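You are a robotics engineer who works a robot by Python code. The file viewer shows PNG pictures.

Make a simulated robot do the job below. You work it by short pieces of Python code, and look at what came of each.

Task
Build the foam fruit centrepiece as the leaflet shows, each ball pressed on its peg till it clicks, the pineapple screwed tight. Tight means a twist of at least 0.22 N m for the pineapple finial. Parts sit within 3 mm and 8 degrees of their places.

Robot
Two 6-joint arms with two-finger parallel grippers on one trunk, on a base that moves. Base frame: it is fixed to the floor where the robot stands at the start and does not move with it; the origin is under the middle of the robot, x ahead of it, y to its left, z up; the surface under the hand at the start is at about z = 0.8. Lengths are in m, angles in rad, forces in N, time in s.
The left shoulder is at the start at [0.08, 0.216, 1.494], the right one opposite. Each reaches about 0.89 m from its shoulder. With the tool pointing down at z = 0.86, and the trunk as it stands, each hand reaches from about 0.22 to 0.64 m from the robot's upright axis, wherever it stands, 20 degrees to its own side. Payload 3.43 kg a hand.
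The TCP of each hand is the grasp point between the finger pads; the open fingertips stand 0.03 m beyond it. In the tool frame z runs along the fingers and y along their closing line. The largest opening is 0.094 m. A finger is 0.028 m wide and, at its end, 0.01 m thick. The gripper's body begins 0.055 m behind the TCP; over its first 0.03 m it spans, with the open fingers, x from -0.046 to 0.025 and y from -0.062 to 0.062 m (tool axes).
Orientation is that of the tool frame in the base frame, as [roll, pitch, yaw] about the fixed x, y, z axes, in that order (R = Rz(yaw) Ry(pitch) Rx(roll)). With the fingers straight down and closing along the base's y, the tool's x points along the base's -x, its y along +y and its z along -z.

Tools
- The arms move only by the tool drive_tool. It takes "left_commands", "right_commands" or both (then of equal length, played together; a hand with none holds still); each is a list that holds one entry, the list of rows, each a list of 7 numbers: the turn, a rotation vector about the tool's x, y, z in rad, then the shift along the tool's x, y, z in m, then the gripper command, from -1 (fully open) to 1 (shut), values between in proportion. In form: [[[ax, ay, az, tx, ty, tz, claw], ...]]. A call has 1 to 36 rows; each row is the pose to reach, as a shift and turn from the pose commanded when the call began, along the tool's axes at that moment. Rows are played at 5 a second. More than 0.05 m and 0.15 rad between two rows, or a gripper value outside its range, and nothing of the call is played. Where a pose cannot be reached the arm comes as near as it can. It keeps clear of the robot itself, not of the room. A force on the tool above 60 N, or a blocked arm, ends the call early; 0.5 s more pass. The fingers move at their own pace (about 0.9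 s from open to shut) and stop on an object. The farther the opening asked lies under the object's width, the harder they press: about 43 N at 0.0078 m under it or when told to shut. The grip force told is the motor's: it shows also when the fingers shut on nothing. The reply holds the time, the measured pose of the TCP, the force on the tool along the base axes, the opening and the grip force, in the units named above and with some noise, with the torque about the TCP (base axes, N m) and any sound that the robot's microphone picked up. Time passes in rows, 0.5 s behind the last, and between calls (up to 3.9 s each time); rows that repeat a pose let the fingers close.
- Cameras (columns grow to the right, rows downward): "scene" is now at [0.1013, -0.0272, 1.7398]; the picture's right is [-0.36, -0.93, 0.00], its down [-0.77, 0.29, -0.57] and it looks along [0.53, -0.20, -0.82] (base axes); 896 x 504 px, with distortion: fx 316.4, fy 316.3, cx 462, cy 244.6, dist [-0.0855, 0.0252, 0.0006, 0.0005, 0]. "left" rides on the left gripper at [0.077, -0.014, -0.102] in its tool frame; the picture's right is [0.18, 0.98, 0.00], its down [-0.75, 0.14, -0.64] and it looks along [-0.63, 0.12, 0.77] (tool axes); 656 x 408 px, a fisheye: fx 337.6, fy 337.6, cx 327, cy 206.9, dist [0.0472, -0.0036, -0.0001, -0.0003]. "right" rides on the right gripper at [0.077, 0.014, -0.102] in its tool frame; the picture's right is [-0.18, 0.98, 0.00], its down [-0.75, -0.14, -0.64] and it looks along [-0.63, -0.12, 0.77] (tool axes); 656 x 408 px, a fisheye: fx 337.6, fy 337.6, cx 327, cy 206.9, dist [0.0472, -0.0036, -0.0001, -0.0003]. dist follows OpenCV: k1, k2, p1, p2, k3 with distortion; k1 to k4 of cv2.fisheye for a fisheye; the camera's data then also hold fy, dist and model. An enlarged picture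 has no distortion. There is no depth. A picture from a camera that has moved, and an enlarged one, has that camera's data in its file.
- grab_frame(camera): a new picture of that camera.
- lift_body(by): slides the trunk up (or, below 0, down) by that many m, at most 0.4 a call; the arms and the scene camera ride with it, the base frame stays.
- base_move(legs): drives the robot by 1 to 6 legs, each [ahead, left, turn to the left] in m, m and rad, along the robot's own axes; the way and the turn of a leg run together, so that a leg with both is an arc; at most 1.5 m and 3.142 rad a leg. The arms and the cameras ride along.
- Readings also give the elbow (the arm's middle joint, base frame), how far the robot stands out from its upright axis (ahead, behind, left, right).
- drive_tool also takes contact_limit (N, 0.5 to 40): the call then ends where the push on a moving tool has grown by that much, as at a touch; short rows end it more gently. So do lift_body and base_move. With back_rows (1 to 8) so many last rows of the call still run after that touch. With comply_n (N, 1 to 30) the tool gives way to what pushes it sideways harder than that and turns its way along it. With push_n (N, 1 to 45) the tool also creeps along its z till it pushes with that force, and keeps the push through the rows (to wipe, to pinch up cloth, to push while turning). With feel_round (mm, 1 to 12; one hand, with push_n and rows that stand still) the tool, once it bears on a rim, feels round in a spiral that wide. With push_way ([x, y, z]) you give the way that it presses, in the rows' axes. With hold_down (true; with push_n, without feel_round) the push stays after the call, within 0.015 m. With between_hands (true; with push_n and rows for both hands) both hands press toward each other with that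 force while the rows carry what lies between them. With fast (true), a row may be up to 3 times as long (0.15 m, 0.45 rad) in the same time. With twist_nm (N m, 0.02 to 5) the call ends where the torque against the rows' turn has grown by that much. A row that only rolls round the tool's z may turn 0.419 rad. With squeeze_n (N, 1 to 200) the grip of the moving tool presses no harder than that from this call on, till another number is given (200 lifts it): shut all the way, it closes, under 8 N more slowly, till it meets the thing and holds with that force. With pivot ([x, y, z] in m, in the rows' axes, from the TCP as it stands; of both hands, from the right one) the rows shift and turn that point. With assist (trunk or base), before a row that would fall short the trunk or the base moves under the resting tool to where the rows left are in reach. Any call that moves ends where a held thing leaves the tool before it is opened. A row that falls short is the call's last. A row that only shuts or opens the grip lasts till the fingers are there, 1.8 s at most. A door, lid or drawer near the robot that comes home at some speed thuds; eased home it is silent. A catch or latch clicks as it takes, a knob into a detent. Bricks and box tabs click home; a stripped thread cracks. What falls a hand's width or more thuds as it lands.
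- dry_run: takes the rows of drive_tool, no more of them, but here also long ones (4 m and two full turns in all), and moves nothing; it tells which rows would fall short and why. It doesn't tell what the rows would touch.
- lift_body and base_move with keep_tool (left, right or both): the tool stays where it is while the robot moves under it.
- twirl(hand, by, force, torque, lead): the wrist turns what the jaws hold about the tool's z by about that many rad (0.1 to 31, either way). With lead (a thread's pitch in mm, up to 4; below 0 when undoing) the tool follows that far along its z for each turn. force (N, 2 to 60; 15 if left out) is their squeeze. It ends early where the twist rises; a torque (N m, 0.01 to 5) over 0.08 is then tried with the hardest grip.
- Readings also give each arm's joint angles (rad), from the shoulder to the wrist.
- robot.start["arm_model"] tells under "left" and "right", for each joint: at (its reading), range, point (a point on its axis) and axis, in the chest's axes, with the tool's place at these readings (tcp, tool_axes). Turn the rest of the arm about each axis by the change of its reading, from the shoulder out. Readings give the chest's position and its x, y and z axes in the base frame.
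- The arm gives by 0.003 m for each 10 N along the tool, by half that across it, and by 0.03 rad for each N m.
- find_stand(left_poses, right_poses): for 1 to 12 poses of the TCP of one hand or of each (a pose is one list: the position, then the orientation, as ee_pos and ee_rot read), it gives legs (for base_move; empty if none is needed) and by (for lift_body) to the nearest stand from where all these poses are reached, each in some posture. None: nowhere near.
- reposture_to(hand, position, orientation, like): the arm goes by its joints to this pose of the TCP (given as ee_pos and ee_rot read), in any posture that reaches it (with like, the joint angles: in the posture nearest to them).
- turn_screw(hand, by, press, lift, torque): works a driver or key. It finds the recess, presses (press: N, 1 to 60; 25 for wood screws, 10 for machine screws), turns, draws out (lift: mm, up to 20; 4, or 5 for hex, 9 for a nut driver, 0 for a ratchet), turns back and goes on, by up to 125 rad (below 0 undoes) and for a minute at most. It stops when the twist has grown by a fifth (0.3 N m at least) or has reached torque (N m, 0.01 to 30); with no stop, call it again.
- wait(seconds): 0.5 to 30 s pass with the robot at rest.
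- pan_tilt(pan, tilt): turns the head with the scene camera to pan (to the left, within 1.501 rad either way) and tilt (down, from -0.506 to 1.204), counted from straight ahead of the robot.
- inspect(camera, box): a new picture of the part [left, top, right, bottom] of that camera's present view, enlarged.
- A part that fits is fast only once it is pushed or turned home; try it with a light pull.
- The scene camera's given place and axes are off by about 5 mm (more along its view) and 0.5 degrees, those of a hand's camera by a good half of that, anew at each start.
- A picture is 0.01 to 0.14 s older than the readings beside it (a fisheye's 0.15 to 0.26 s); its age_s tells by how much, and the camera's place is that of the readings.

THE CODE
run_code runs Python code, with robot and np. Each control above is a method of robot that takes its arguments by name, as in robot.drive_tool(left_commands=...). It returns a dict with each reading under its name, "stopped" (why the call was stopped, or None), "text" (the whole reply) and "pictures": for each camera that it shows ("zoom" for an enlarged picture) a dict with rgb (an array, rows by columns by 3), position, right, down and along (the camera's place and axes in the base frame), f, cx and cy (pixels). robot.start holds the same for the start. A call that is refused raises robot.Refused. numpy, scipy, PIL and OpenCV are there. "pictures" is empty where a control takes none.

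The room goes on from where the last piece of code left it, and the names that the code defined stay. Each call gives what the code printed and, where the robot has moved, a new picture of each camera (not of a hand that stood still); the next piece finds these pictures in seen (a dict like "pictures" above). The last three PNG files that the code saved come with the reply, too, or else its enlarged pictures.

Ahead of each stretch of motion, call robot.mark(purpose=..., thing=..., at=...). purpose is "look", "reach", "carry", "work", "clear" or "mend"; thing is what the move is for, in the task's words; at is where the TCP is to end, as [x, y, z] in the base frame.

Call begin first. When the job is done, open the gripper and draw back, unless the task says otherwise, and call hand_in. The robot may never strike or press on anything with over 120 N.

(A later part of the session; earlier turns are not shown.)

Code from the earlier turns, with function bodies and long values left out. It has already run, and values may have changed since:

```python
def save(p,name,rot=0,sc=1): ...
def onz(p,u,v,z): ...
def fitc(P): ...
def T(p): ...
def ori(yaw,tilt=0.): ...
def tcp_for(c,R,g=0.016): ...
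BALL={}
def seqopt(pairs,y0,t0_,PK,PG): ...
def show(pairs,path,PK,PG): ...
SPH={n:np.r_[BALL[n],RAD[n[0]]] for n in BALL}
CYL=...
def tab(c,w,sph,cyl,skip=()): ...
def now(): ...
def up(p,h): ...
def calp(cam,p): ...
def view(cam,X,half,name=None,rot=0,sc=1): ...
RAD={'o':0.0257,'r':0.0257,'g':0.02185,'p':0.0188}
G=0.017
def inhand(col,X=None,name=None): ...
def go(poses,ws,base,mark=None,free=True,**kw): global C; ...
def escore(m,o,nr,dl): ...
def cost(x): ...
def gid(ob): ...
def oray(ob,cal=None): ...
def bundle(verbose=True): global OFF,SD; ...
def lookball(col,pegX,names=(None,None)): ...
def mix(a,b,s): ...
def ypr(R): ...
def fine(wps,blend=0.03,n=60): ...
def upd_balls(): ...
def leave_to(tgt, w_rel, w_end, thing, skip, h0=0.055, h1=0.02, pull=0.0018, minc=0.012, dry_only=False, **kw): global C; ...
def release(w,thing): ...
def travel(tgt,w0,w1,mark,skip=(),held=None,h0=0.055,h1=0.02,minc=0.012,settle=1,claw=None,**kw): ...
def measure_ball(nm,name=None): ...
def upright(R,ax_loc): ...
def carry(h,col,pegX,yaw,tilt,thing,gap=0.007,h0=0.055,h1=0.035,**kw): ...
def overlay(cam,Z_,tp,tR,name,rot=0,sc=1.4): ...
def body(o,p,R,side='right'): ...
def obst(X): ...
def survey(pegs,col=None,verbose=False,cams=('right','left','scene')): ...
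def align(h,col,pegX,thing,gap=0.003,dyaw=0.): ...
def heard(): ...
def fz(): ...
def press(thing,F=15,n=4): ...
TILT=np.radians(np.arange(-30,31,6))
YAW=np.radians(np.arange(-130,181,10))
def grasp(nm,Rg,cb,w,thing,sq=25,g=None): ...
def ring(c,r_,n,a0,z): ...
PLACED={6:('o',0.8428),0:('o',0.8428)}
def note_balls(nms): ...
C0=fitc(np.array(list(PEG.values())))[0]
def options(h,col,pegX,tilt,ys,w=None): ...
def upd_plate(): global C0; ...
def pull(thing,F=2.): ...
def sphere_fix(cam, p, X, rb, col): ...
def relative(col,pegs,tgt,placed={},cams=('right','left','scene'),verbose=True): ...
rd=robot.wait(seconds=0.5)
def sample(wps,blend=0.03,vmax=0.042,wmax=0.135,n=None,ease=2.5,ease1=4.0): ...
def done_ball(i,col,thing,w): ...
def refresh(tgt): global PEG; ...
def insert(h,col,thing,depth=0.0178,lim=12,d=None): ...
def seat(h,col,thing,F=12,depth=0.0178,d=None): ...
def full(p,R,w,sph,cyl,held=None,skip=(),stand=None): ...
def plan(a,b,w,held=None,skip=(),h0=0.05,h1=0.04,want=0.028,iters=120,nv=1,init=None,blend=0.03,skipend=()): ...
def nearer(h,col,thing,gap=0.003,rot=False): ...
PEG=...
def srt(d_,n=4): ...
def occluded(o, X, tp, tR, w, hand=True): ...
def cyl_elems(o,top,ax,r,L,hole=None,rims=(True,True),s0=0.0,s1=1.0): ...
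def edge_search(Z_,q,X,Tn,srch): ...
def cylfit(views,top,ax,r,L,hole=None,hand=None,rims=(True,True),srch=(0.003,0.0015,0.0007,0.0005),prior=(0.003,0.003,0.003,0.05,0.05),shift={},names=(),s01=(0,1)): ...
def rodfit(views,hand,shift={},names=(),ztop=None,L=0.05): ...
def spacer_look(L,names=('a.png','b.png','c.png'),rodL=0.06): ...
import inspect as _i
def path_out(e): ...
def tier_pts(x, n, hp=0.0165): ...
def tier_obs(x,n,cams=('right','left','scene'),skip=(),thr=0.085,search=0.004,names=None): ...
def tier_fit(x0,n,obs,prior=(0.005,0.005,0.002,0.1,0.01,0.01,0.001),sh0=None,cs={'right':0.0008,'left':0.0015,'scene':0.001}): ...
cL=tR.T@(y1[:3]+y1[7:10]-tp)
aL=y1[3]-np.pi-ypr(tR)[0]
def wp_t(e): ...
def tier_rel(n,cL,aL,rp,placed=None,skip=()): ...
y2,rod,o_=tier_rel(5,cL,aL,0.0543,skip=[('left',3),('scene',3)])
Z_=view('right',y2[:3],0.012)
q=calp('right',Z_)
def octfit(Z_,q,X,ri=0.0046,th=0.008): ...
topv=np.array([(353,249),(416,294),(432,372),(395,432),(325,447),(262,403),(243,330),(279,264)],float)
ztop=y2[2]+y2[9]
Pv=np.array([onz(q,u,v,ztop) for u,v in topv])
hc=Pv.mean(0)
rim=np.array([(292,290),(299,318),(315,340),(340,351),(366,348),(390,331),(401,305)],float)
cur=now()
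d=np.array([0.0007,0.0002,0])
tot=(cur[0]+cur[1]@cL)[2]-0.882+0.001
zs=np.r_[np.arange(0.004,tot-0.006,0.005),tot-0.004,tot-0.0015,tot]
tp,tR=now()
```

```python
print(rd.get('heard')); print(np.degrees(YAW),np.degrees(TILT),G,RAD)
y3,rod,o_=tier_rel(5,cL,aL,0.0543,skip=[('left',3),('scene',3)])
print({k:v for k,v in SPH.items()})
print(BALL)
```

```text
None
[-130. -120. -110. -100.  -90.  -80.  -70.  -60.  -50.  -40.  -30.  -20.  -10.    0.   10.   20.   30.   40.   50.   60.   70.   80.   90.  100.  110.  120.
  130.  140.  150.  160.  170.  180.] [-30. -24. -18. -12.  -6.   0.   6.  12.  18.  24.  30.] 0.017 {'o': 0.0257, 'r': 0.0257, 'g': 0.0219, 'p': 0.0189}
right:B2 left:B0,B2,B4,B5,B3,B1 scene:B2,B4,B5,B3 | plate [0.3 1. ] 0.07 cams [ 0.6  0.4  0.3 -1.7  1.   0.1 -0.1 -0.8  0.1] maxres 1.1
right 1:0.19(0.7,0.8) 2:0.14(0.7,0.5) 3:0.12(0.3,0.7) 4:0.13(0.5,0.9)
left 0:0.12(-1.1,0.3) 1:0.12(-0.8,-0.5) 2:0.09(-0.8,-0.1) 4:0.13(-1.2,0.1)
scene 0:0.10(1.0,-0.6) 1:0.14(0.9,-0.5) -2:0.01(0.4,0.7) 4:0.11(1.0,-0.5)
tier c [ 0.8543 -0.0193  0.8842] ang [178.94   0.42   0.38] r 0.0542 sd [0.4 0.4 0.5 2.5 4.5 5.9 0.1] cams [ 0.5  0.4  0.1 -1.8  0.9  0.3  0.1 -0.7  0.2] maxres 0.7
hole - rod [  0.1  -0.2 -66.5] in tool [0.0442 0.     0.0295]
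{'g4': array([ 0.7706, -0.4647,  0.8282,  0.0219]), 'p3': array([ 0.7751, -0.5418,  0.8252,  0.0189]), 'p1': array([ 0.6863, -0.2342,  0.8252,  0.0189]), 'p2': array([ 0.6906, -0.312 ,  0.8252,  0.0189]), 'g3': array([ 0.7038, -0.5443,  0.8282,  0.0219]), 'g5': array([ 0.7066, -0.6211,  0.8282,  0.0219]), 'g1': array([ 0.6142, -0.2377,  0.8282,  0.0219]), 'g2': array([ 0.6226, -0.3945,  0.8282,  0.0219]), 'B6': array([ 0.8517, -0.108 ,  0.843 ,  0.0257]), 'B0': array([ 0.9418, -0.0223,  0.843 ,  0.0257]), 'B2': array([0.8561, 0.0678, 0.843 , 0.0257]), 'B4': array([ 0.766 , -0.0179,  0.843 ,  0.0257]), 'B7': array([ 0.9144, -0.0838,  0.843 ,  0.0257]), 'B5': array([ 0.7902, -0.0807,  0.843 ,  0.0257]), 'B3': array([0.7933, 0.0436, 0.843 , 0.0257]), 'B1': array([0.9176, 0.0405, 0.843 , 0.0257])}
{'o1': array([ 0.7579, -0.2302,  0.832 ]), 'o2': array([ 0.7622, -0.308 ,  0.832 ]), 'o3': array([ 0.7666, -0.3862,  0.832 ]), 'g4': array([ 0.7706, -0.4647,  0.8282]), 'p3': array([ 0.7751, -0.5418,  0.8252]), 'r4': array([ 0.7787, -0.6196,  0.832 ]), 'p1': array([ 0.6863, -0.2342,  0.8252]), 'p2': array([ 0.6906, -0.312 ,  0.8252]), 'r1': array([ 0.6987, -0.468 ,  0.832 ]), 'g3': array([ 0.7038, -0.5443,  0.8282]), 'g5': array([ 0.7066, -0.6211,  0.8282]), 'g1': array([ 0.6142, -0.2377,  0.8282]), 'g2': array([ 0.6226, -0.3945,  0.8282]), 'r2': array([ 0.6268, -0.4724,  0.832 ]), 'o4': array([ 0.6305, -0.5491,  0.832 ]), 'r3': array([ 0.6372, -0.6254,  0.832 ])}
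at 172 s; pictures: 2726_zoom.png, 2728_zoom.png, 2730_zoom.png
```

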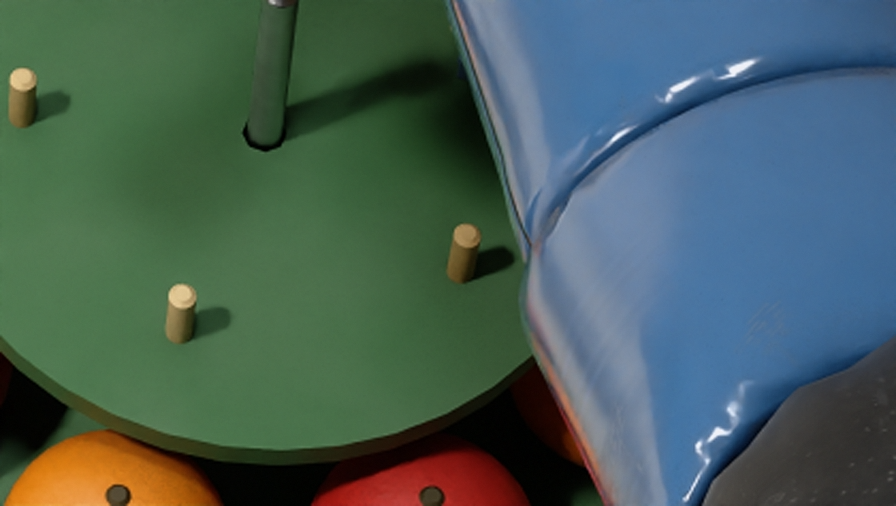

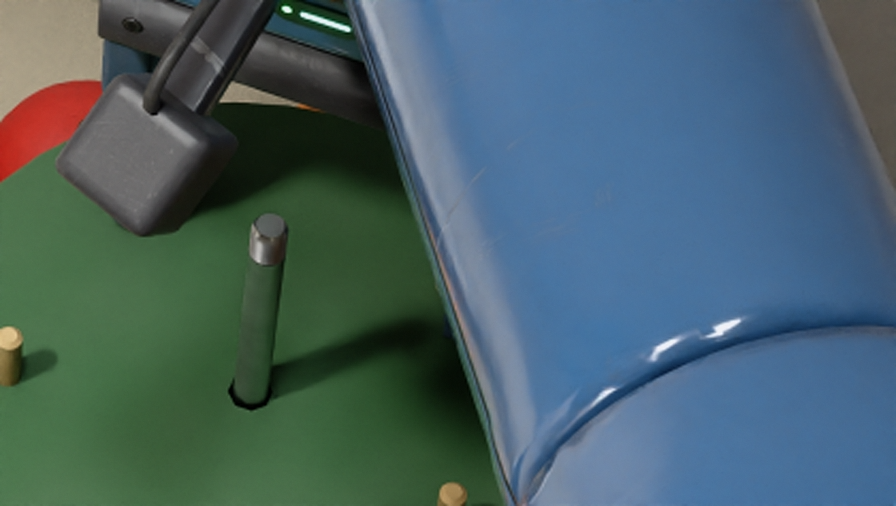

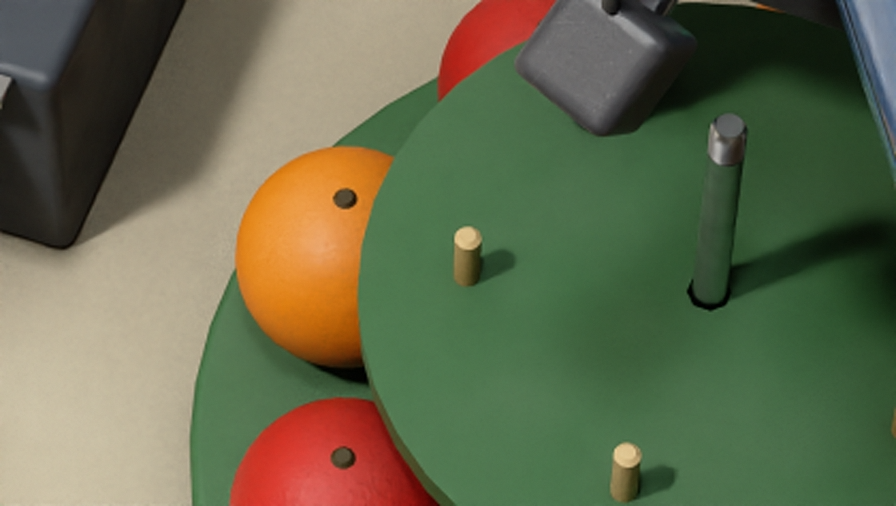

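```python
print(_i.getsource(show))
for i in PEG: PEG[i]=o_['move'](PEG[i])
upd_plate()
ZT1=0.884;MP=ring(C0,0.0543,5,np.radians(178.9),ZT1+0.0165)
CYL['brown'][:2]=C0
import time;t0=time.time()
def place_env(placed,tgt,P=None,col='g'):
    P=P or MP;s_=dict(SPH);c_=dict(CYL)
    for i,X in P.items():
        if i in placed: s_['G%d'%i]=np.r_[X[:2],X[2]-0.0165+RAD[col],RAD[col]]
        elif i!=tgt: c_['pg%d'%i]=[X[0],X[1],0.003,X[2]-0.0165,X[2]]
    return s_,c_
PKg={n_:tab(BALL[n_],0.062,SPH,CYL,skip=(n_,)) for n_ in('g1','g2','g3','g4','g5')}
PGg={}
for i in range(5):
    for a in(0,1):
        for b in(0,1):
            pl=[j for j,f in(((i-1)%5,a),((i+1)%5,b)) if f];s_,c_=place_env(pl,i)
            PGg[i,a,b]=tab(up(MP[i],0.0219-0.0165),0.052,s_,c_)
print(time.time()-t0)
for n_ in PKg: print(n_);show(PKg[n_])
for i in range(5): print('peg',i,np.degrees(np.arctan2(*(MP[i][:2]-C0)[::-1])).round());show(PGg[i,1,1])
```

```text
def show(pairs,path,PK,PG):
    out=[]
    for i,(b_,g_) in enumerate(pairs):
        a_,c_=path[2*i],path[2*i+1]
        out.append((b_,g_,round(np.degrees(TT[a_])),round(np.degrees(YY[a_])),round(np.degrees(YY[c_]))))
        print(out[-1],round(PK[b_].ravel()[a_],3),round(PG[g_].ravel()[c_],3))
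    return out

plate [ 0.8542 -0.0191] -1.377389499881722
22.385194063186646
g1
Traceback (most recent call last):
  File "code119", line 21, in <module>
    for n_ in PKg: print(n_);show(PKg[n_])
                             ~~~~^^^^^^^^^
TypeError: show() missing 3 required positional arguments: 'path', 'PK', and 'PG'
at 172 s; pictures: none, as the robot has not moved
```

```python
def ptab(M):
    print('    '+''.join('%4d'%round(y) for y in np.degrees(YAW)))
    for t,r_ in zip(np.degrees(TILT),M): print('%4d'%round(t)+''.join('%4d'%round(v*1000) if v>0.004 else '   .' for v in r_))
for n_ in PKg: print(n_);ptab(PKg[n_])
for i in range(5): print('peg',i,np.degrees(np.arctan2(*(MP[i][:2]-C0)[::-1])).round());ptab(PGg[i,1,1])
```

```text
-70 -60 -50 -40 -30 -20 -10   0  10  20  30  40  50  60  70  80  90 100 110 120 130 140 150 160 170 180
 -30   .   7  12  19  19  18  16  12   7  16  16   9   7   .   .   .   .   .   .   .   .   .  20  18  10   7   .   .   .   .   .   .
 -24   .   6  13  18  20  18  15  12  10  19  18  10   9  13   8  11  15  14   8  13  15  19  19  19  12   8   5   .   .   .   .   .
 -18   .   5  10  15  18  18  16  11  14  21  19  11  10  16  10  12  19  21  12  12  16  19  19  18  14  10   7   .   .   .   .   .
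 -12   5   7   9  11  14  17  16  12  18  21  19  12  13  18  12  13  19  22  17  12  16  18  19  17  14  11   9   7   5   .   .   .
  -6   7   8  10  12  12  13  14  14  16  17  18  14  15  20  14  15  19  19  18  15  15  16  15  14  12  10   9   8   7   7   7   7
   0  10  11  11  11  11  11  11  11  11  11  11  11  11  11  11  11  11  11  11  11  11  11  11  11  11  11  11  11  11  11  11  11
   6   8  15  15  16  15  14  12  10   9   8   7   7   7   7   6   6   6   7   7   8  10  12  12  13  14  14  16  17  18  14  15  20
  12   6  12  16  18  19  17  14  11   9   7   5   .   .   .   .   .   .   .   5   7   9  11  14  17  16  12  18  21  19  12  13  18
  18   .  12  16  19  19  18  14  10   7   .   .   .   .   .   .   .   .   .   .   5  10  15  18  18  16  11  14  21  19  11  10  16
  24   .  13  15  19  19  19  12   8   5   .   .   .   .   .   .   .   .   .   .   6  13  18  20  18  15  12  10  19  18  10   9  13
  30   .   .   .   .  20  18  10   7   .   .   .   .   .   .   .   .   .   .   .   7  12  19  19  18  16  12   7  16  16   9   7   .
peg 1 -109.0
    -130-120-110-100 -90 -80 -70 -60 -50 -40 -30 -20 -10   0  10  20  30  40  50  60  70  80  90 100 110 120 130 140 150 160 170 180
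 -30  20  16  18  16  19  25  18  12   7  10  18  19   8   .   .   .   .   .   .   .   .   7   9  16  16   6   .   .   .   .   .   .
 -24  21  17  19  17  20  24  19  12   8  12  19  19  19  15  13   8  16  17  11   8  14   9  10  18  15   7   .   .   .   .   .   .
 -18  20  19  21  19  20  23  19  13  10  14  18  19  19  16  12  12  21  19  12  10  16  10  11  19  16   9   6   .   .   .   .   .
 -12  20  19  24  20  19  22  19  14  12  16  18  19  18  16  12  17  22  19  13  12  18  13  12  19  17  14  12  11  10  10  10  12
  -6  18  19  24  20  18  21  20  15  14  18  18  19  18  15  15  18  21  20  15  14  21  15  14  20  20  18  16  15  19  19  18  18
   0  16  17  24  18  16  21  20  17  16  17  18  19  19  16  17  16  21  21  16  17  24  18  16  21  20  17  16  17  18  19  19  16
   6  15  14  21  15  14  20  20  18  16  15  19  19  18  18  14  15  20  21  18  19  24  20  18  21  20  15  14  18  18  19  18  15
  12  13  12  18  13  12  19  17  14  12  11  10  10  10  12  12  13  19  22  20  19  24  20  19  22  19  14  12  16  18  19  18  16
  18  12  10  16  10  11  19  16   9   6   .   .   .   .   .   8  12  18  22  20  19  21  19  20  23  19  13  10  14  18  19  19  16
  24  11   8  14   9  10  18  15   7   .   .   .   .   .   .   .   6  15  23  21  17  19  17  20  24  19  12   8  12  19  19  19  15
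  30   .   .   .   7   9  16  16   6   .   .   .   .   .   .   .   .  10  23  20  16  18  16  19  25  18  12   7  10  18  19   8   .
peg 2 -37.0
    -130-120-110-100 -90 -80 -70 -60 -50 -40 -30 -20 -10   0  10  20  30  40  50  60  70  80  90 100 110 120 130 140 150 160 170 180
 -30  19  19  14   7   9  18  22  11   .   .   .   .   .   .   .   .   .   .   .   .   .   .   .   .   .  12   7  10   8   .   .   .
 -24  19  19  15   9  10  18  21  21   8   .   .   .   .   .   .   .   .   .   .   .   .   .   .   .  19  12   8  12   9   9   8  11
 -18  19  19  17  10  11  19  21  21  19  14   7   .   .   .   .   .   .   .   .   .   .   .  10  19  19  13  10  14  11  10  17  20
 -12  19  19  18  13  12  19  21  20  19  23  21  19  19  12   7   .   .   .   6  11  17  12  15  22  19  14  12  16  14  12  17  20
  -6  19  19  17  15  14  20  20  18  19  23  20  18  20  20  17  14  18  18  20  18  16  15  18  21  20  15  14  19  16  14  18  18
   0  19  20  16  18  16  21  20  17  16  22  19  16  19  20  18  16  17  17  19  20  16  18  16  21  20  17  16  22  19  15   9   4
   6  14  18  16  15  18  21  20  15  14  19  16  14  18  20  19  17  14  18  19  19  17  15  14  20  20  18  19  23  12   .   .   .
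  12   6  11  17  12  15  22  19  14  12  16  14  12  17  20  20  13  14  17  19  19  18  13  12  19  21  20  19  15   .   .   .   .
  18   .   .   .   .  10  19  19  13  10  14  11  10  17  20  15  10  15  17  19  19  17  10  11  19  21  21  19   7   .   .   .   .
  24   .   .   .   .   .   .  19  12   8  12   9   9   8  11  12  10  14  18  19  19  15   9  10  18  21  21   8   .   .   .   .   .
  30   .   .   .   .   .   .   .  12   7  10   8   .   .   .   4  11  14  17  19  19  14   7   9  18  22  11   .   .   .   .   .   .
peg 3 35.0
    -130-120-110-100 -90 -80 -70 -60 -50 -40 -30 -20 -10   0  10  20  30  40  50  60  70  80  90 100 110 120 130 140 150 160 170 180
 -30   7  14  16  10  11  13  17   .   .   .   .   .   .   .   .   .   .   .   .   .   .   .   .   .   .   .   .  17  13  11  11   4
 -24   8  14  19  13   9  14  18   7   .   .   .   .   .   .   .   .   .   .   .   .   .   .   .   .   .   .   .  18  14   9  14  16
 -18  10  15  20  17  10  14  16  17   .   .   .   .   .   .   .   .   .   .   .   .   .   .   .   .   .   .  14  16  14  10  17  19
 -12  11  16  20  21  14  13  17  19  11   .   .   .   .   .   .   .   .   .   .   .   .   .   .   .   .   8  19  17  13  14  21  20
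  -6  14  17  20  20  18  14  18  18  19  13   7   .   .   .   .   .   .   .   .   .   .   .   .   6  12  19  18  17  14  18  20  17
   0  16  18  20  19  16  18  17  19  19  17  18  16  19  20  18  16  21  21  16  18  20  19  16  18  17  19  19  17  18  14   7   .
   6   .   .   .   .   .   6  12  19  18  17  14  18  20  20  17  14  18  18  14  17  20  20  18  14  18  18  19  13   7   .   .   .
  12   .   .   .   .   .   .   .   8  19  17  13  14  21  20  16  11  15  15  11  16  20  21  14  13  17  19  11   .   .   .   .   .
  18   .   .   .   .   .   .   .   .  14  16  14  10  17  19  15  10  13  12  10  15  20  17  10  14  16  17   .   .   .   .   .   .
  24   .   .   .   .   .   .   .   .   .  18  14   9  14  16  13   8  11  10   8  14  19  13   9  14  18   7   .   .   .   .   .   .
  30   .   .   .   .   .   .   .   .   .  17  13  11  11   4   .   .   5   9   7  14  16  10  11  13  17   .   .   .   .   .   .   .
peg 4 107.0
    -130-120-110-100 -90 -80 -70 -60 -50 -40 -30 -20 -10   0  10  20  30  40  50  60  70  80  90 100 110 120 130 140 150 160 170 180
 -30   .   .   8  16   8   8  10   7  12   .   .   .   .   .   .   .   .   .   .   .   .   .   .   .   .   .  22  22  12   .   .   .
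 -24   .   .  11  16   9   9  12   8  12  19   .   .   .   .   .   .   .   .   .   .   .   .   .   .   .  17  22  21  18  10   6   .
 -18   6   9  13  17  10  11  14  10  13  19  19  10   .   .   .   .   .   .   .   .   .   .   .   5  20  19  21  21  19  11  10  10
 -12   8  17  19  17  12  14  16  12  14  19  22  15  13  17  10   .   .   .   .   .   8  15  19  21  23  19  20  21  19  12  13  18
  -6   5  19  20  18  14  16  19  14  16  20  21  18  15  16  18  20  18  18  14  17  20  20  18  20  22  19  18  20  20  14  15  17
   0   .  18  20  19  16  19  22  16  17  20  20  16  18  16  20  19  17  17  16  18  20  19  16  19  22  16  17  20  20  16  18  16
   6   .  17  20  20  18  20  22  19  18  20  20  14  15  17  19  19  18  14  17  19  20  18  14  16  19  14  16  20  21  18  15  16
  12   .   .   8  15  19  21  23  19  20  21  19  12  13  18  17  16  15  14  13  17  19  17  12  14  16  12  14  19  22  15  13  17
  18   .   .   .   .   .   5  20  19  21  21  19  11  10  10   8   6   5   5   6   9  13  17  10  11  14  10  13  19  19  10   .   .
  24   .   .   .   .   .   .   .  17  22  21  18  10   6   .   .   .   .   .   .   .  11  16   9   9  12   8  12  19   .   .   .   .
  30   .   .   .   .   .   .   .   .  22  22  12   .   .   .   .   .   .   .   .   .   8  16   8   8  10   7  12   .   .   .   .   .
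at 172 s; pictures: none, as the robot has not moved
```

```python
for n_ in PKg: print(n_);ptab(PKg[n_][1:8])
import itertools
def best_seq(balls,placed,y0,t0_,PK,PGt,n=5,extra=None,top=5,maxc=4000):
    res=[];free=[i for i in range(n) if i not in placed]
    combos=list(itertools.product(itertools.permutations(balls),itertools.permutations(free)))
    rng=np.random.default_rng(0)
    if len(combos)>maxc: combos=[combos[i] for i in rng.choice(len(combos),maxc,replace=False)]
    for bo,po in combos:
        pl=set(placed);pairs=[]
        for b_,i in zip(bo,po): pairs.append((b_,(i,int((i-1)%n in pl),int((i+1)%n in pl))));pl.add(i)
        c,path=seqopt(pairs,y0,t0_,PK,PGt);res.append((c,pairs,path))
    res.sort(key=lambda r:r[0]);return res[:top]
t0=time.time();rs=best_seq(list(PKg),[],0,0,PKg,PGg,maxc=3000);print(time.time()-t0)
for c,pairs,path in rs[:3]: print(round(c,2));show(pairs,path,PKg,PGg)
```

```text
g1
    -130-120-110-100 -90 -80 -70 -60 -50 -40 -30 -20 -10   0  10  20  30  40  50  60  70  80  90 100 110 120 130 140 150 160 170 180
 -30   .   .   .   .   .   .   5  15  24  33  41  43  44  44  43  44  36  22   9   .   .   .   .   .   .   .   7  17  27  36  35  40
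 -24  11   .   .   .   .   6  12  19  26  33  39  45  50  51  51  46  35  23  12   .   .   .   .   .   .   8  16  24  32  40  38  41
 -18  31  25  21  19  20  21  24  25  27  32  38  45  49  53  53  45  37  30  23  18  14  12  12  14  18  23  28  32  38  45  41  43
 -12  46  38  33  33  30  21  14  12  16  22  32  43  52  53  51  50  46  43  40  36  30  30  35  35  32  35  42  41  44  51  46  45
  -6  48  38  32  32  27  15   5   .   5  14  27  40  52  49  49  52  52  50  48  38  32  32  35  34  31  34  42  51  52  56  52  49
   0  40  36  30  30  29  14   .   .   .   7  23  37  46  45  49  51  53  49  46  38  33  33  35  33  29  32  41  45  47  49  52  53
   6  23  18  14  12  12  14   .   .   .   .  18  35  41  43  49  51  48  39  31  25  21  19  20  21  24  28  32  36  41  45  49  53
g2
    -130-120-110-100 -90 -80 -70 -60 -50 -40 -30 -20 -10   0  10  20  30  40  50  60  70  80  90 100 110 120 130 140 150 160 170 180
 -30   .   .   .   .   .   .  11  19  20  23  30  30  30  30  30  30  27  24  21  18  15  11   7   .   .   .   .   .   .   .   .   .
 -24   .   .   .   .   .   .   .   .   5   9  12  14  15  15  15  13  12   9   7   .   .   .   .   .   .   .   .   .   .   .   .   .
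 -18   .   .   .   .   .   .   .   .   .   .   .   .   .   .   .   .   .   .   .   .   .   .   .   .   .   .   .   .   .   .   .   .
 -12   .   .   .   .   .   .   .   .   .   .   .   .   .   .   .   .   .   .   .   .   .   .   .   .   .   .   .   .   .   .   .   .
  -6   .   .   .   .   .   .   .   .   .   .   .   .   .   .   .   .   .   .   .   .   .   .   .   .   .   .   .   .   .   .   .   .
   0   .   .   .   .   .   .   .   .   .   .   .   .   .   .   .   .   .   .   .   .   .   .   .   .   .   .   .   .   .   .   .   .
   6   .   .   .   .   .   .   .   .   .   .   .   .   .   .   .   .   .   .   .   .   .   .   .   .   .   .   .   .   .   .   .   .
g3
    -130-120-110-100 -90 -80 -70 -60 -50 -40 -30 -20 -10   0  10  20  30  40  50  60  70  80  90 100 110 120 130 140 150 160 170 180
 -30  11  15  10   6   4   6  10  16  25  37  29  24  27  34  37  34  34  40  38  27  21  25  32  28  17   8   .   .   .   8  11   6
 -24  18  21  25  27  26  27  23  26  35  42  31  26  28  34  36  36  36  41  40  29  23  26  33  32  30  24  20   .  20  24  22  17
 -18  27  28  30  33  34  30  25  28  38  44  33  27  29  34  35  35  38  43  42  31  26  27  33  34  31  32  18   .  25  30  30  28
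 -12  35  35  31  32  33  31  27  31  41  44  35  29  30  34  34  32  38  41  41  34  28  29  33  34  31  33  12   .  18  34  33  35
  -6  40  36  31  31  33  33  30  33  40  40  38  31  31  34  33  31  35  40  40  36  31  31  33  31  30  33   7   .  13  31  31  34
   0  41  34  28  29  33  34  31  33  35  35  35  34  33  35  33  29  32  35  35  35  31  24  20  18  20  25   .   .   9  29  30  34
   6  42  31  26  27  33  34  31  32  31  31  30  30  30  28  26  25  24  25  27  28  20  12   8   7   9  14   .   .   5  27  29  34
g4
    -130-120-110-100 -90 -80 -70 -60 -50 -40 -30 -20 -10   0  10  20  30  40  50  60  70  80  90 100 110 120 130 140 150 160 170 180
 -30  37  41  43  44  43  39  41  36  35  35  38  33  35  36  36  37  37  36  36  37  41  38  35  36  38  40  34  26   9   .  20  25
 -24  40  42  47  46  44  44  43  40  35  36  40  34  36  43  44  42  41  44  44  45  48  39  35  36  42  45  42  40   .   .  35  34
 -18  43  44  47  47  45  43  43  40  36  37  43  36  37  43  45  43  42  48  51  52  49  41  36  37  42  44  43  43   .   .  40  39
 -12  46  47  48  48  42  41  43  40  37  39  45  39  39  44  44  42  44  51  54  53  52  43  38  38  42  42  41  44   .   .  36  44
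  -6  50  50  50  45  40  39  43  41  39  41  48  41  40  44  43  40  43  50  50  50  50  45  40  39  43  41  39  39   .   .  30  44
   0  54  53  52  43  38  38  42  42  41  44  46  43  42  44  42  38  40  45  46  47  48  48  42  41  43  40  33  24   .   .  25  43
   6  58  57  49  41  36  37  42  44  43  43  42  41  40  39  39  36  38  42  43  44  47  47  45  43  43  39  22   9   .   .  20  39
g5
    -130-120-110-100 -90 -80 -70 -60 -50 -40 -30 -20 -10   0  10  20  30  40  50  60  70  80  90 100 110 120 130 140 150 160 170 180
 -30   .   .   .   .   .   .   .   .   .   .   .   .   .   .   .   .   9  16  19  23  23  19  16  13  12  11   .  12   7   .   .   .
 -24   .   .   .   .   .   .   .   .   .   .   .   .   .   .   .   .   5  11  19  13   8   .   .   .   .   .   .   .   6   5   .   .
 -18   .   .   .   .   .   .   .   .   .   .   .   .   .   .   .   .   .   6   8   .   .   .   .   .   .   .   .   .   .   .   .   .
 -12   .   .   .   .   .   .   .   .   .   .   .   .   .   .   .   .   .   .   .   .   .   .   .   .   .   .   .   .   .   .   .   .
  -6   .   5   6   9  14   9   6   5   .   .   .   .   .   .   .   .   .   .   .   .   .   .   .   .   .   .   .   .   .   .   .   .
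   0   9  12  14  17  22  17  14  12   7   .   .   .   .   .   .   .   .   .   .   .   .   .   .   .   .   .   .   .   .   .   .   .
   6  16  19  21  25  30  25  21  19  13   6   .   .   .   .   .   .   .   .   .   .   .   .   .   .   .   .   .   .   .   .   .   .
18.406349420547485
2.83
('g1', (3, 0, 0), 6, 0, 0) 0.045 0.032
('g3', (4, 1, 0), 0, -30, -30) 0.038 0.032
('g4', (0, 1, 0), -12, 10, 10) 0.045 0.028
('g2', (1, 1, 0), -24, -30, -70) 0.03 0.03
('g5', (2, 1, 1), 12, -90, -80) 0.03 0.022
2.83
('g1', (3, 0, 0), 6, 0, 0) 0.045 0.032
('g4', (4, 1, 0), 0, -30, -30) 0.048 0.032
('g3', (0, 1, 0), -12, 10, 10) 0.035 0.028
('g2', (1, 1, 0), -24, -30, -70) 0.03 0.03
('g5', (2, 1, 1), 12, -90, -80) 0.03 0.022
2.83
('g4', (3, 0, 0), 6, 0, 0) 0.044 0.032
('g1', (4, 1, 0), 0, -20, -30) 0.04 0.032
('g3', (0, 1, 0), -12, 10, 10) 0.035 0.028
('g2', (1, 1, 0), -24, -30, -70) 0.03 0.03
('g5', (2, 1, 1), 12, -90, -80) 0.03 0.022
at 172 s; pictures: none, as the robot has not moved
```

```python
CYL['midt']=[C0[0],C0[1],0.079,0.877,0.884]
CYL['bars']=[0.8694,-0.275,0.06,0.80,0.826]
def set_pegs(P,placed,tgt=None,pre='pg',ball='G',col='g'):
    for i,X in P.items():
        CYL.pop('%s%d'%(pre,i),None)
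        if i in placed: SPH['%s%d'%(ball,i)]=np.r_[X[:2],X[2]-0.0165+RAD[col],RAD[col]]
        elif i!=tgt: CYL['%s%d'%(pre,i)]=[X[0],X[1],0.003,X[2]-0.0165,X[2]]
GP={};set_pegs(MP,GP)
release(0.084,'middle tier')
y4,rod,o_=tier_rel(5,cL,aL,0.0543,skip=[('left',3),('scene',3)])
view('left',y4[:3],0.09,'b.png',rot=2);
```

```text
meas-cmd [  1.5   2.7 -46.8] [-9.   2.6  5.4]  meas-aim (array([-0.7,  0.2,  0.5]), array([-1. ,  1.4, -0.7]))
released 0.0843 [-0.4  1.   0.7] None
right:B2 left:B2,B4,B5,B3,B1 scene:B2,B4,B5,B3 | plate [-0.   0.2] -0.0 cams [ 0.5  0.5  0.3 -1.5  0.7 -0.1 -0.1 -1.1  0.1] maxres 1.1
right 1:0.19(1.0,1.1) 2:0.16(1.0,0.8) 3:0.14(0.6,0.8) 4:0.13(0.6,1.1)
left 0:0.12(-0.2,-0.1) 1:0.12(0.1,-0.9) 2:0.09(0.2,-1.3) 4:0.13(-0.4,-0.2)
scene 0:0.10(1.7,-1.3) 1:0.13(1.4,-1.2) -2:0.01(0.3,-1.9) 4:0.11(1.3,-0.7)
tier c [ 0.8543 -0.0191  0.8845] ang [179.01   0.42   0.52] r 0.0542 sd [0.4 0.4 0.5 2.5 4.5 5.8 0.1] cams [ 0.2  0.4  0.3 -1.5  0.8 -0.3  0.2 -1.   0.2] maxres 0.8
hole - rod [  0.1  -0.3 -66.2] in tool [0.0437 0.0001 0.0295]
at 173 s; pictures: scene, right, b.png
```

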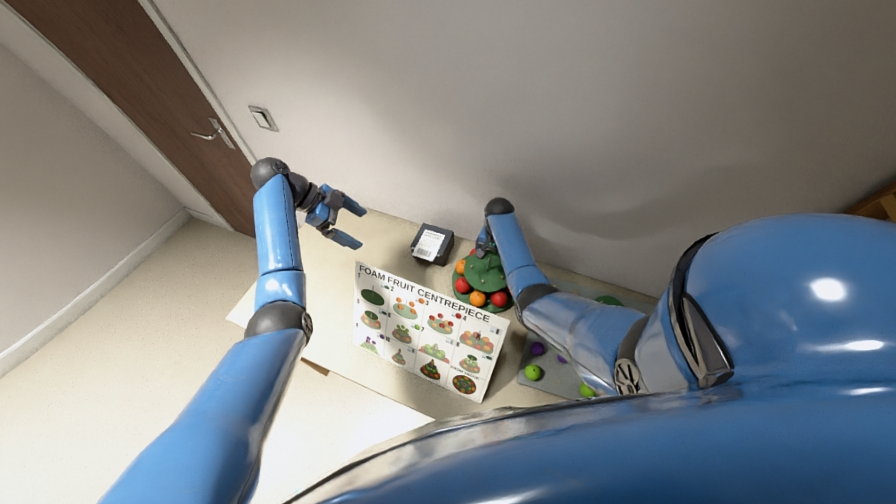

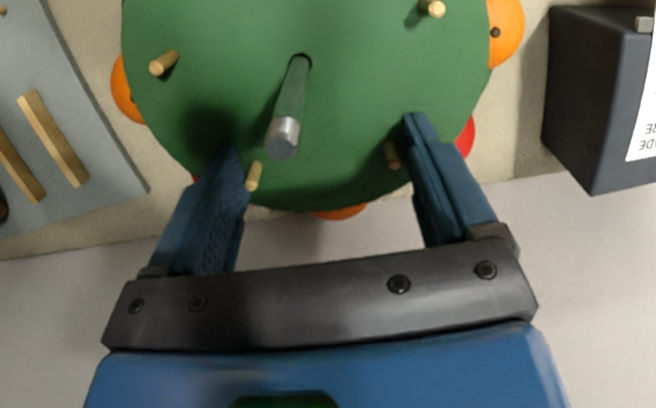

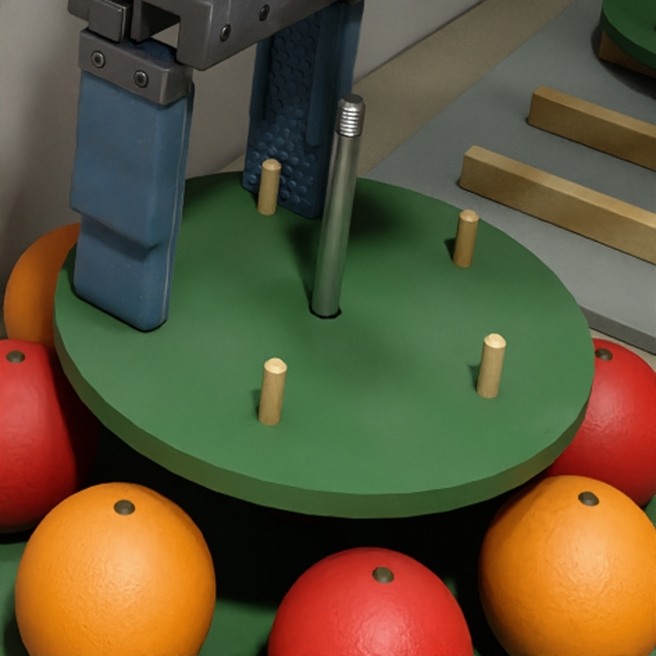

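```python
Rg=ori(np.radians(10),np.radians(6));nm='g4'
pre=(up(tcp_for(BALL[nm],Rg,G),0.045),Rg)
travel(pre,0.084,0.062,('reach','green ball'),skip=('midt',),h0=0.06,h1=0.02,minc=0.016,settle=2)
cb=measure_ball(nm,'a.png');view('left',y4[:3],0.09,'b.png',rot=2);
```

```text
via [ 0.034  0.051  0.016 -0.071 -0.052] cost 0.597
clear (0.026, 'f:pg2') []
rows 18
t 177.0 stop None | tcp(T) [ 0.7656 -0.4635  0.8875] F(T) [0.3 0.4 0.4] Tq [0.02, 0.03, 0.01] open 0.0622 grip 0.1 H 1.4934
   > right joints allow a turn about the tool's z of: [3.665, -2.269]
   meas-cmd [ 1.2 -0.6  3.4] [-5.9 -7.8 -3.7]  meas-aim (array([-2.3, -0.2, -2.9]), array([ 1.9, -8.9, -6.1]))
g4 by size [ 0.7705 -0.4642  0.8284] by height [ 0.7706 -0.4642  0.8282] prior [ 0.7706 -0.4647  0.8282] n 180 dot [ 0.7704 -0.4644  0.8503]
at 177 s; pictures: scene, right, a.png, b.png
```

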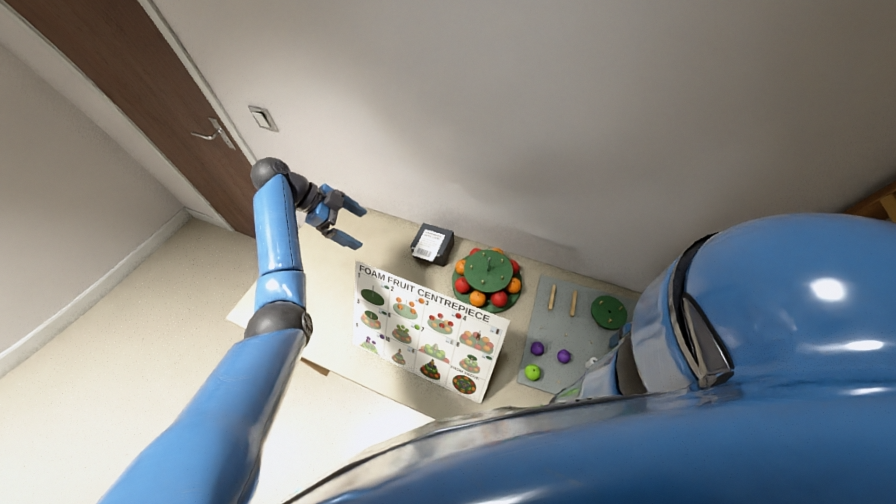

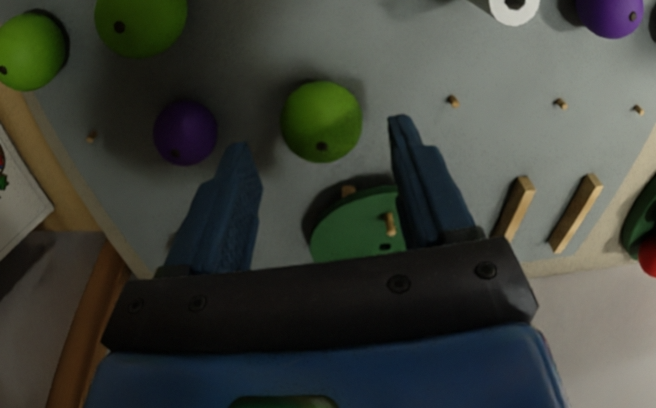

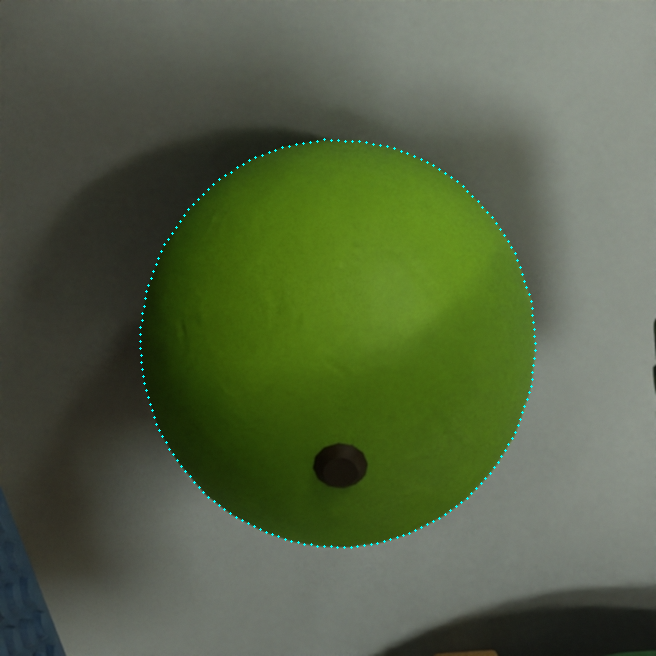

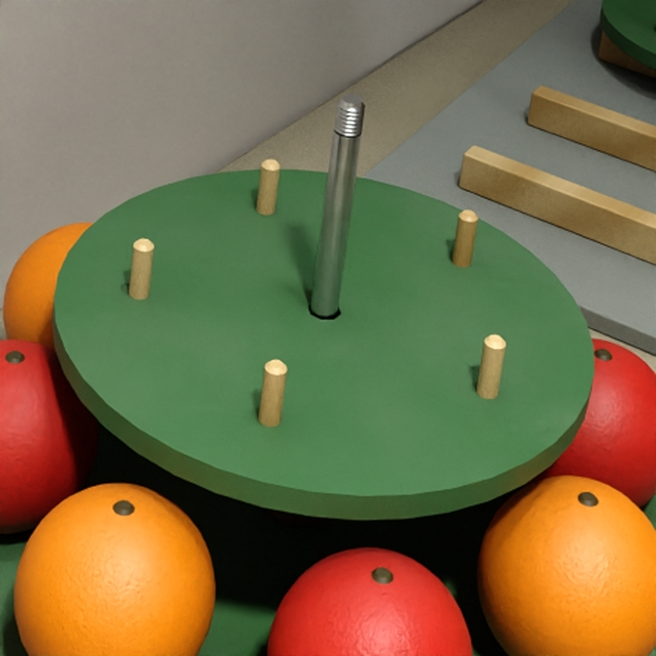

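```python
def tier_now(x,n,placed={},cams=('left','scene'),P0=None,prior=(0.002,0.002,0.002,0.05,0.08,0.08,0.0002),skip=()):
    o_,_=relative(None,PEG,np.r_[C0,0.84],PLACED,cams=('right','left','scene'))
    ob=tier_obs(x,n,cams=cams,skip=list(skip)+[(c,i) for c in cams for i in placed],search=0.005)
    y=tier_fit(x,n,ob,prior=prior,sh0=o_['cam'],cs={'right':0.0006,'left':0.0005,'scene':0.0005});print('plate',o_['move'](np.r_[C0,0.84]).round(4),round(np.degrees(o_['turn']),2));return y,o_
y5,o_=tier_now(y4[:7],5)
MP=tier_pts(np.r_[y5[:4],0,0,0.0543],5);set_pegs(MP,GP,3);print(MP)
h=grasp(nm,Rg,cb,0.062,'green ball')
options(h,'g',MP[3],6,(0,10,20,30,40),0.052)
```

```text
right: left:B0,B2,B4,B5,B3,B1 scene:B6,B0,B2,B4,B7,B5,B3,B1 | plate [-0.5 -0.4] -0.03 cams [ 0.   0.   0.  -0.8  1.6 -0.2  0.2 -0.8  0.8] maxres 1.1
left 0:0.11(-0.9,-1.4) 1:0.11(-0.7,-1.4) 2:0.10(-0.6,-1.3) 3:0.12(-0.7,-0.9) 4:0.14(-0.8,-2.1)
scene 0:0.10(0.9,0.6) 1:0.12(0.8,0.2) 2:0.11(0.8,-0.0) 3:0.10(0.7,0.3) 4:0.11(0.8,0.7)
tier c [ 0.8536 -0.0194  0.8845] ang [179.2    0.26   0.05] r 0.0541 sd [0.5 0.5 0.6 2.8 4.6 4.6 0.1] cams [ 0.   0.   0.  -0.9  1.5 -0.2  0.2 -0.8  0.8] maxres 0.9
plate [ 0.8537 -0.0195  0.84  ] -0.03
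{0: array([ 0.7993, -0.0186,  0.901 ]), 1: array([ 0.8361, -0.0708,  0.901 ]), 2: array([ 0.8971, -0.0519,  0.901 ]), 3: array([0.898 , 0.0119, 0.901 ]), 4: array([0.8375, 0.0325, 0.901 ])}
clear (0.044, 'f:p3') []
t 179.6 stop None | tcp(T) [ 0.7696 -0.4655  0.8464] F(T) [-0.5  0.7  0.1] Tq [0.02, 0.0, 0.02] open 0.0421 grip 25.0 H 1.4934
   > right joints allow a turn about the tool's z of: [3.665, -2.094]
   meas-cmd [ 2.3 -0.5  4.1] [-4.2 -2.2  2.8]  meas-aim (array([0.8, 0.3, 0.7]), array([1.7, 5.6, 6.5]))
held [ 0.7702 -0.4641  0.8299] loc [ 1.1 -0.  16.5] axis [-0.0029 -0.035   1.004 ] 159
0 [(0.022, 'f:midt'), (0.033, 'f:rod'), (0.037, 'f:brown'), (0.038, 'h:rod')]
10 [(0.022, 'f:midt'), (0.037, 'f:rod'), (0.04, 'f:brown'), (0.04, 'h:rod')]
20 [(0.022, 'f:midt'), (0.041, 'h:rod'), (0.042, 'f:rod'), (0.045, 'f:brown')]
30 [(0.022, 'f:midt'), (0.043, 'h:rod'), (0.047, 'f:rod'), (0.049, 'f:brown')]
40 [(0.022, 'f:midt'), (0.042, 'h:rod'), (0.048, 'f:brown'), (0.049, 'f:rod')]
at 180 s; pictures: scene, right, 2874_zoom.png, 2876_zoom.png, 2883_zoom.png
```

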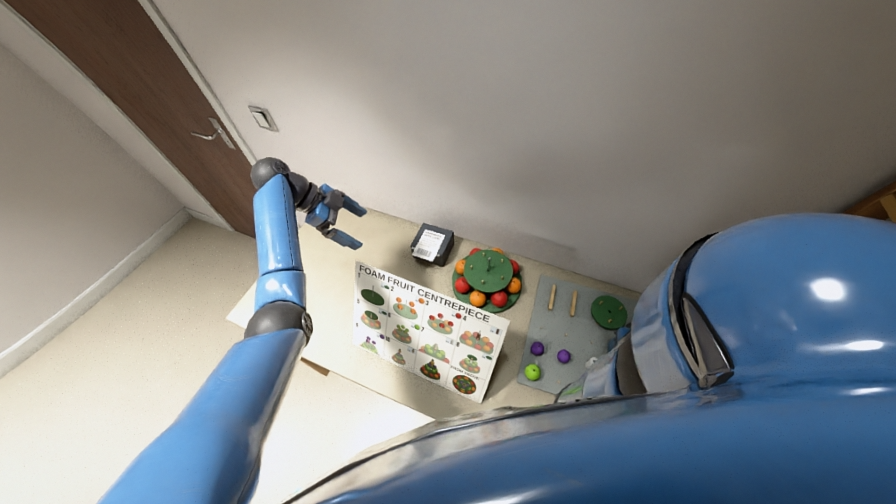

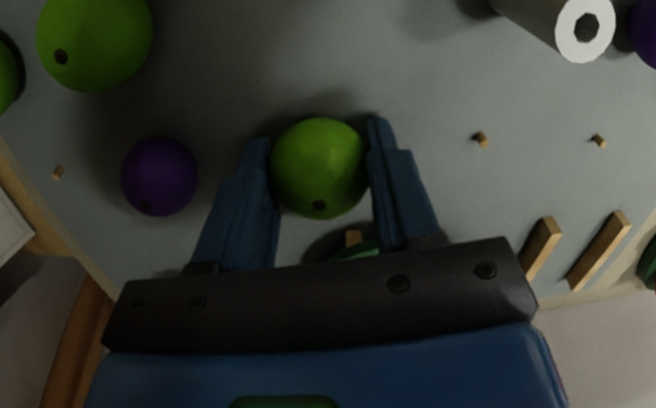

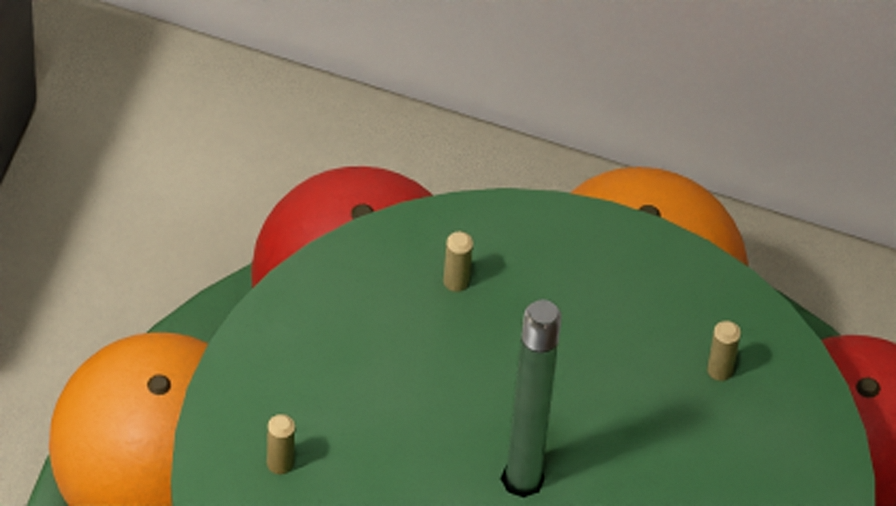

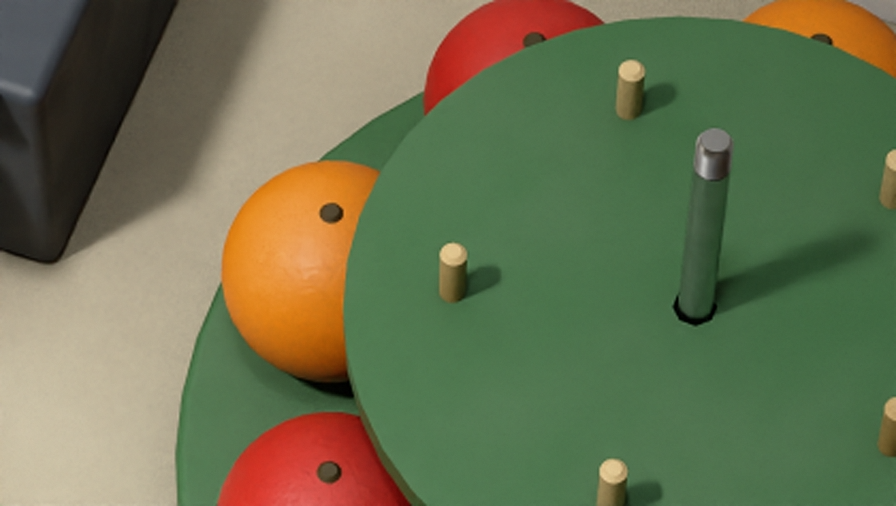

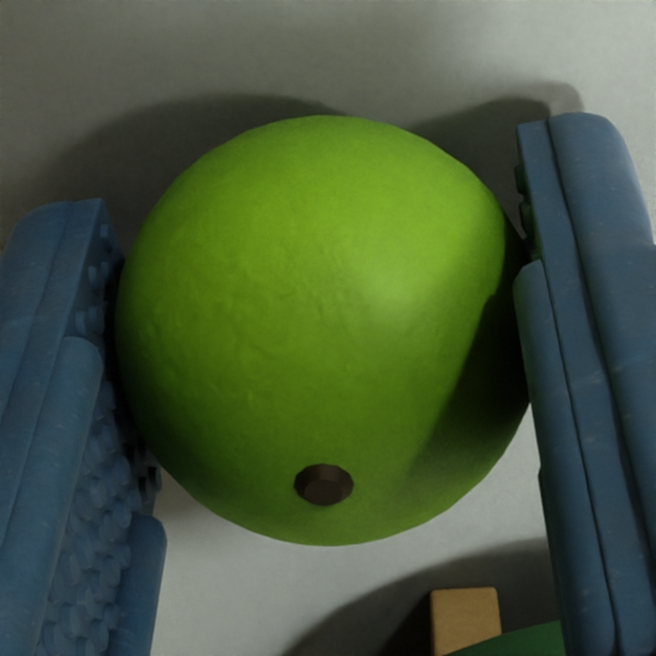

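```python
h0=h
carry(h,'g',MP[3],30,6,'green ball',gap=0.010,h1=0.025,settle=2,minc=0.016)
hh=inhand('g',name='a.png');print(hh['loc']*1000,hh['axis'],hh['n'])
view('left',MP[3],0.06,'b.png',rot=2);view('scene',MP[3],0.05,'c.png');
```

```text
seat (0.022, 'f:midt')
via [ 0.07   0.134  0.023 -0.089  0.002] cost 0.607
clear (0.029, 'f:rod') []
rows 19
t 183.7 stop None | tcp(T) [0.8973 0.0102 0.952 ] F(T) [ 0.1 -0.2  1. ] Tq [-0.01, 0.05, 0.02] open 0.0421 grip 24.9 H 1.4934
   > right joints allow a turn about the tool's z of: [2.793, -2.967]
   meas-cmd [ 1.7 -1.3  0.8] [-10.4  -2.4  -6.4]  meas-aim (array([ 0.1, -2.2,  1.7]), array([-2.8, -2.1, -7.2]))
[ 1.0296 -0.0488 16.4604] [-0.0085 -0.0025  1.0045] 140
at 184 s; pictures: scene, right, a.png, b.png, c.png
```

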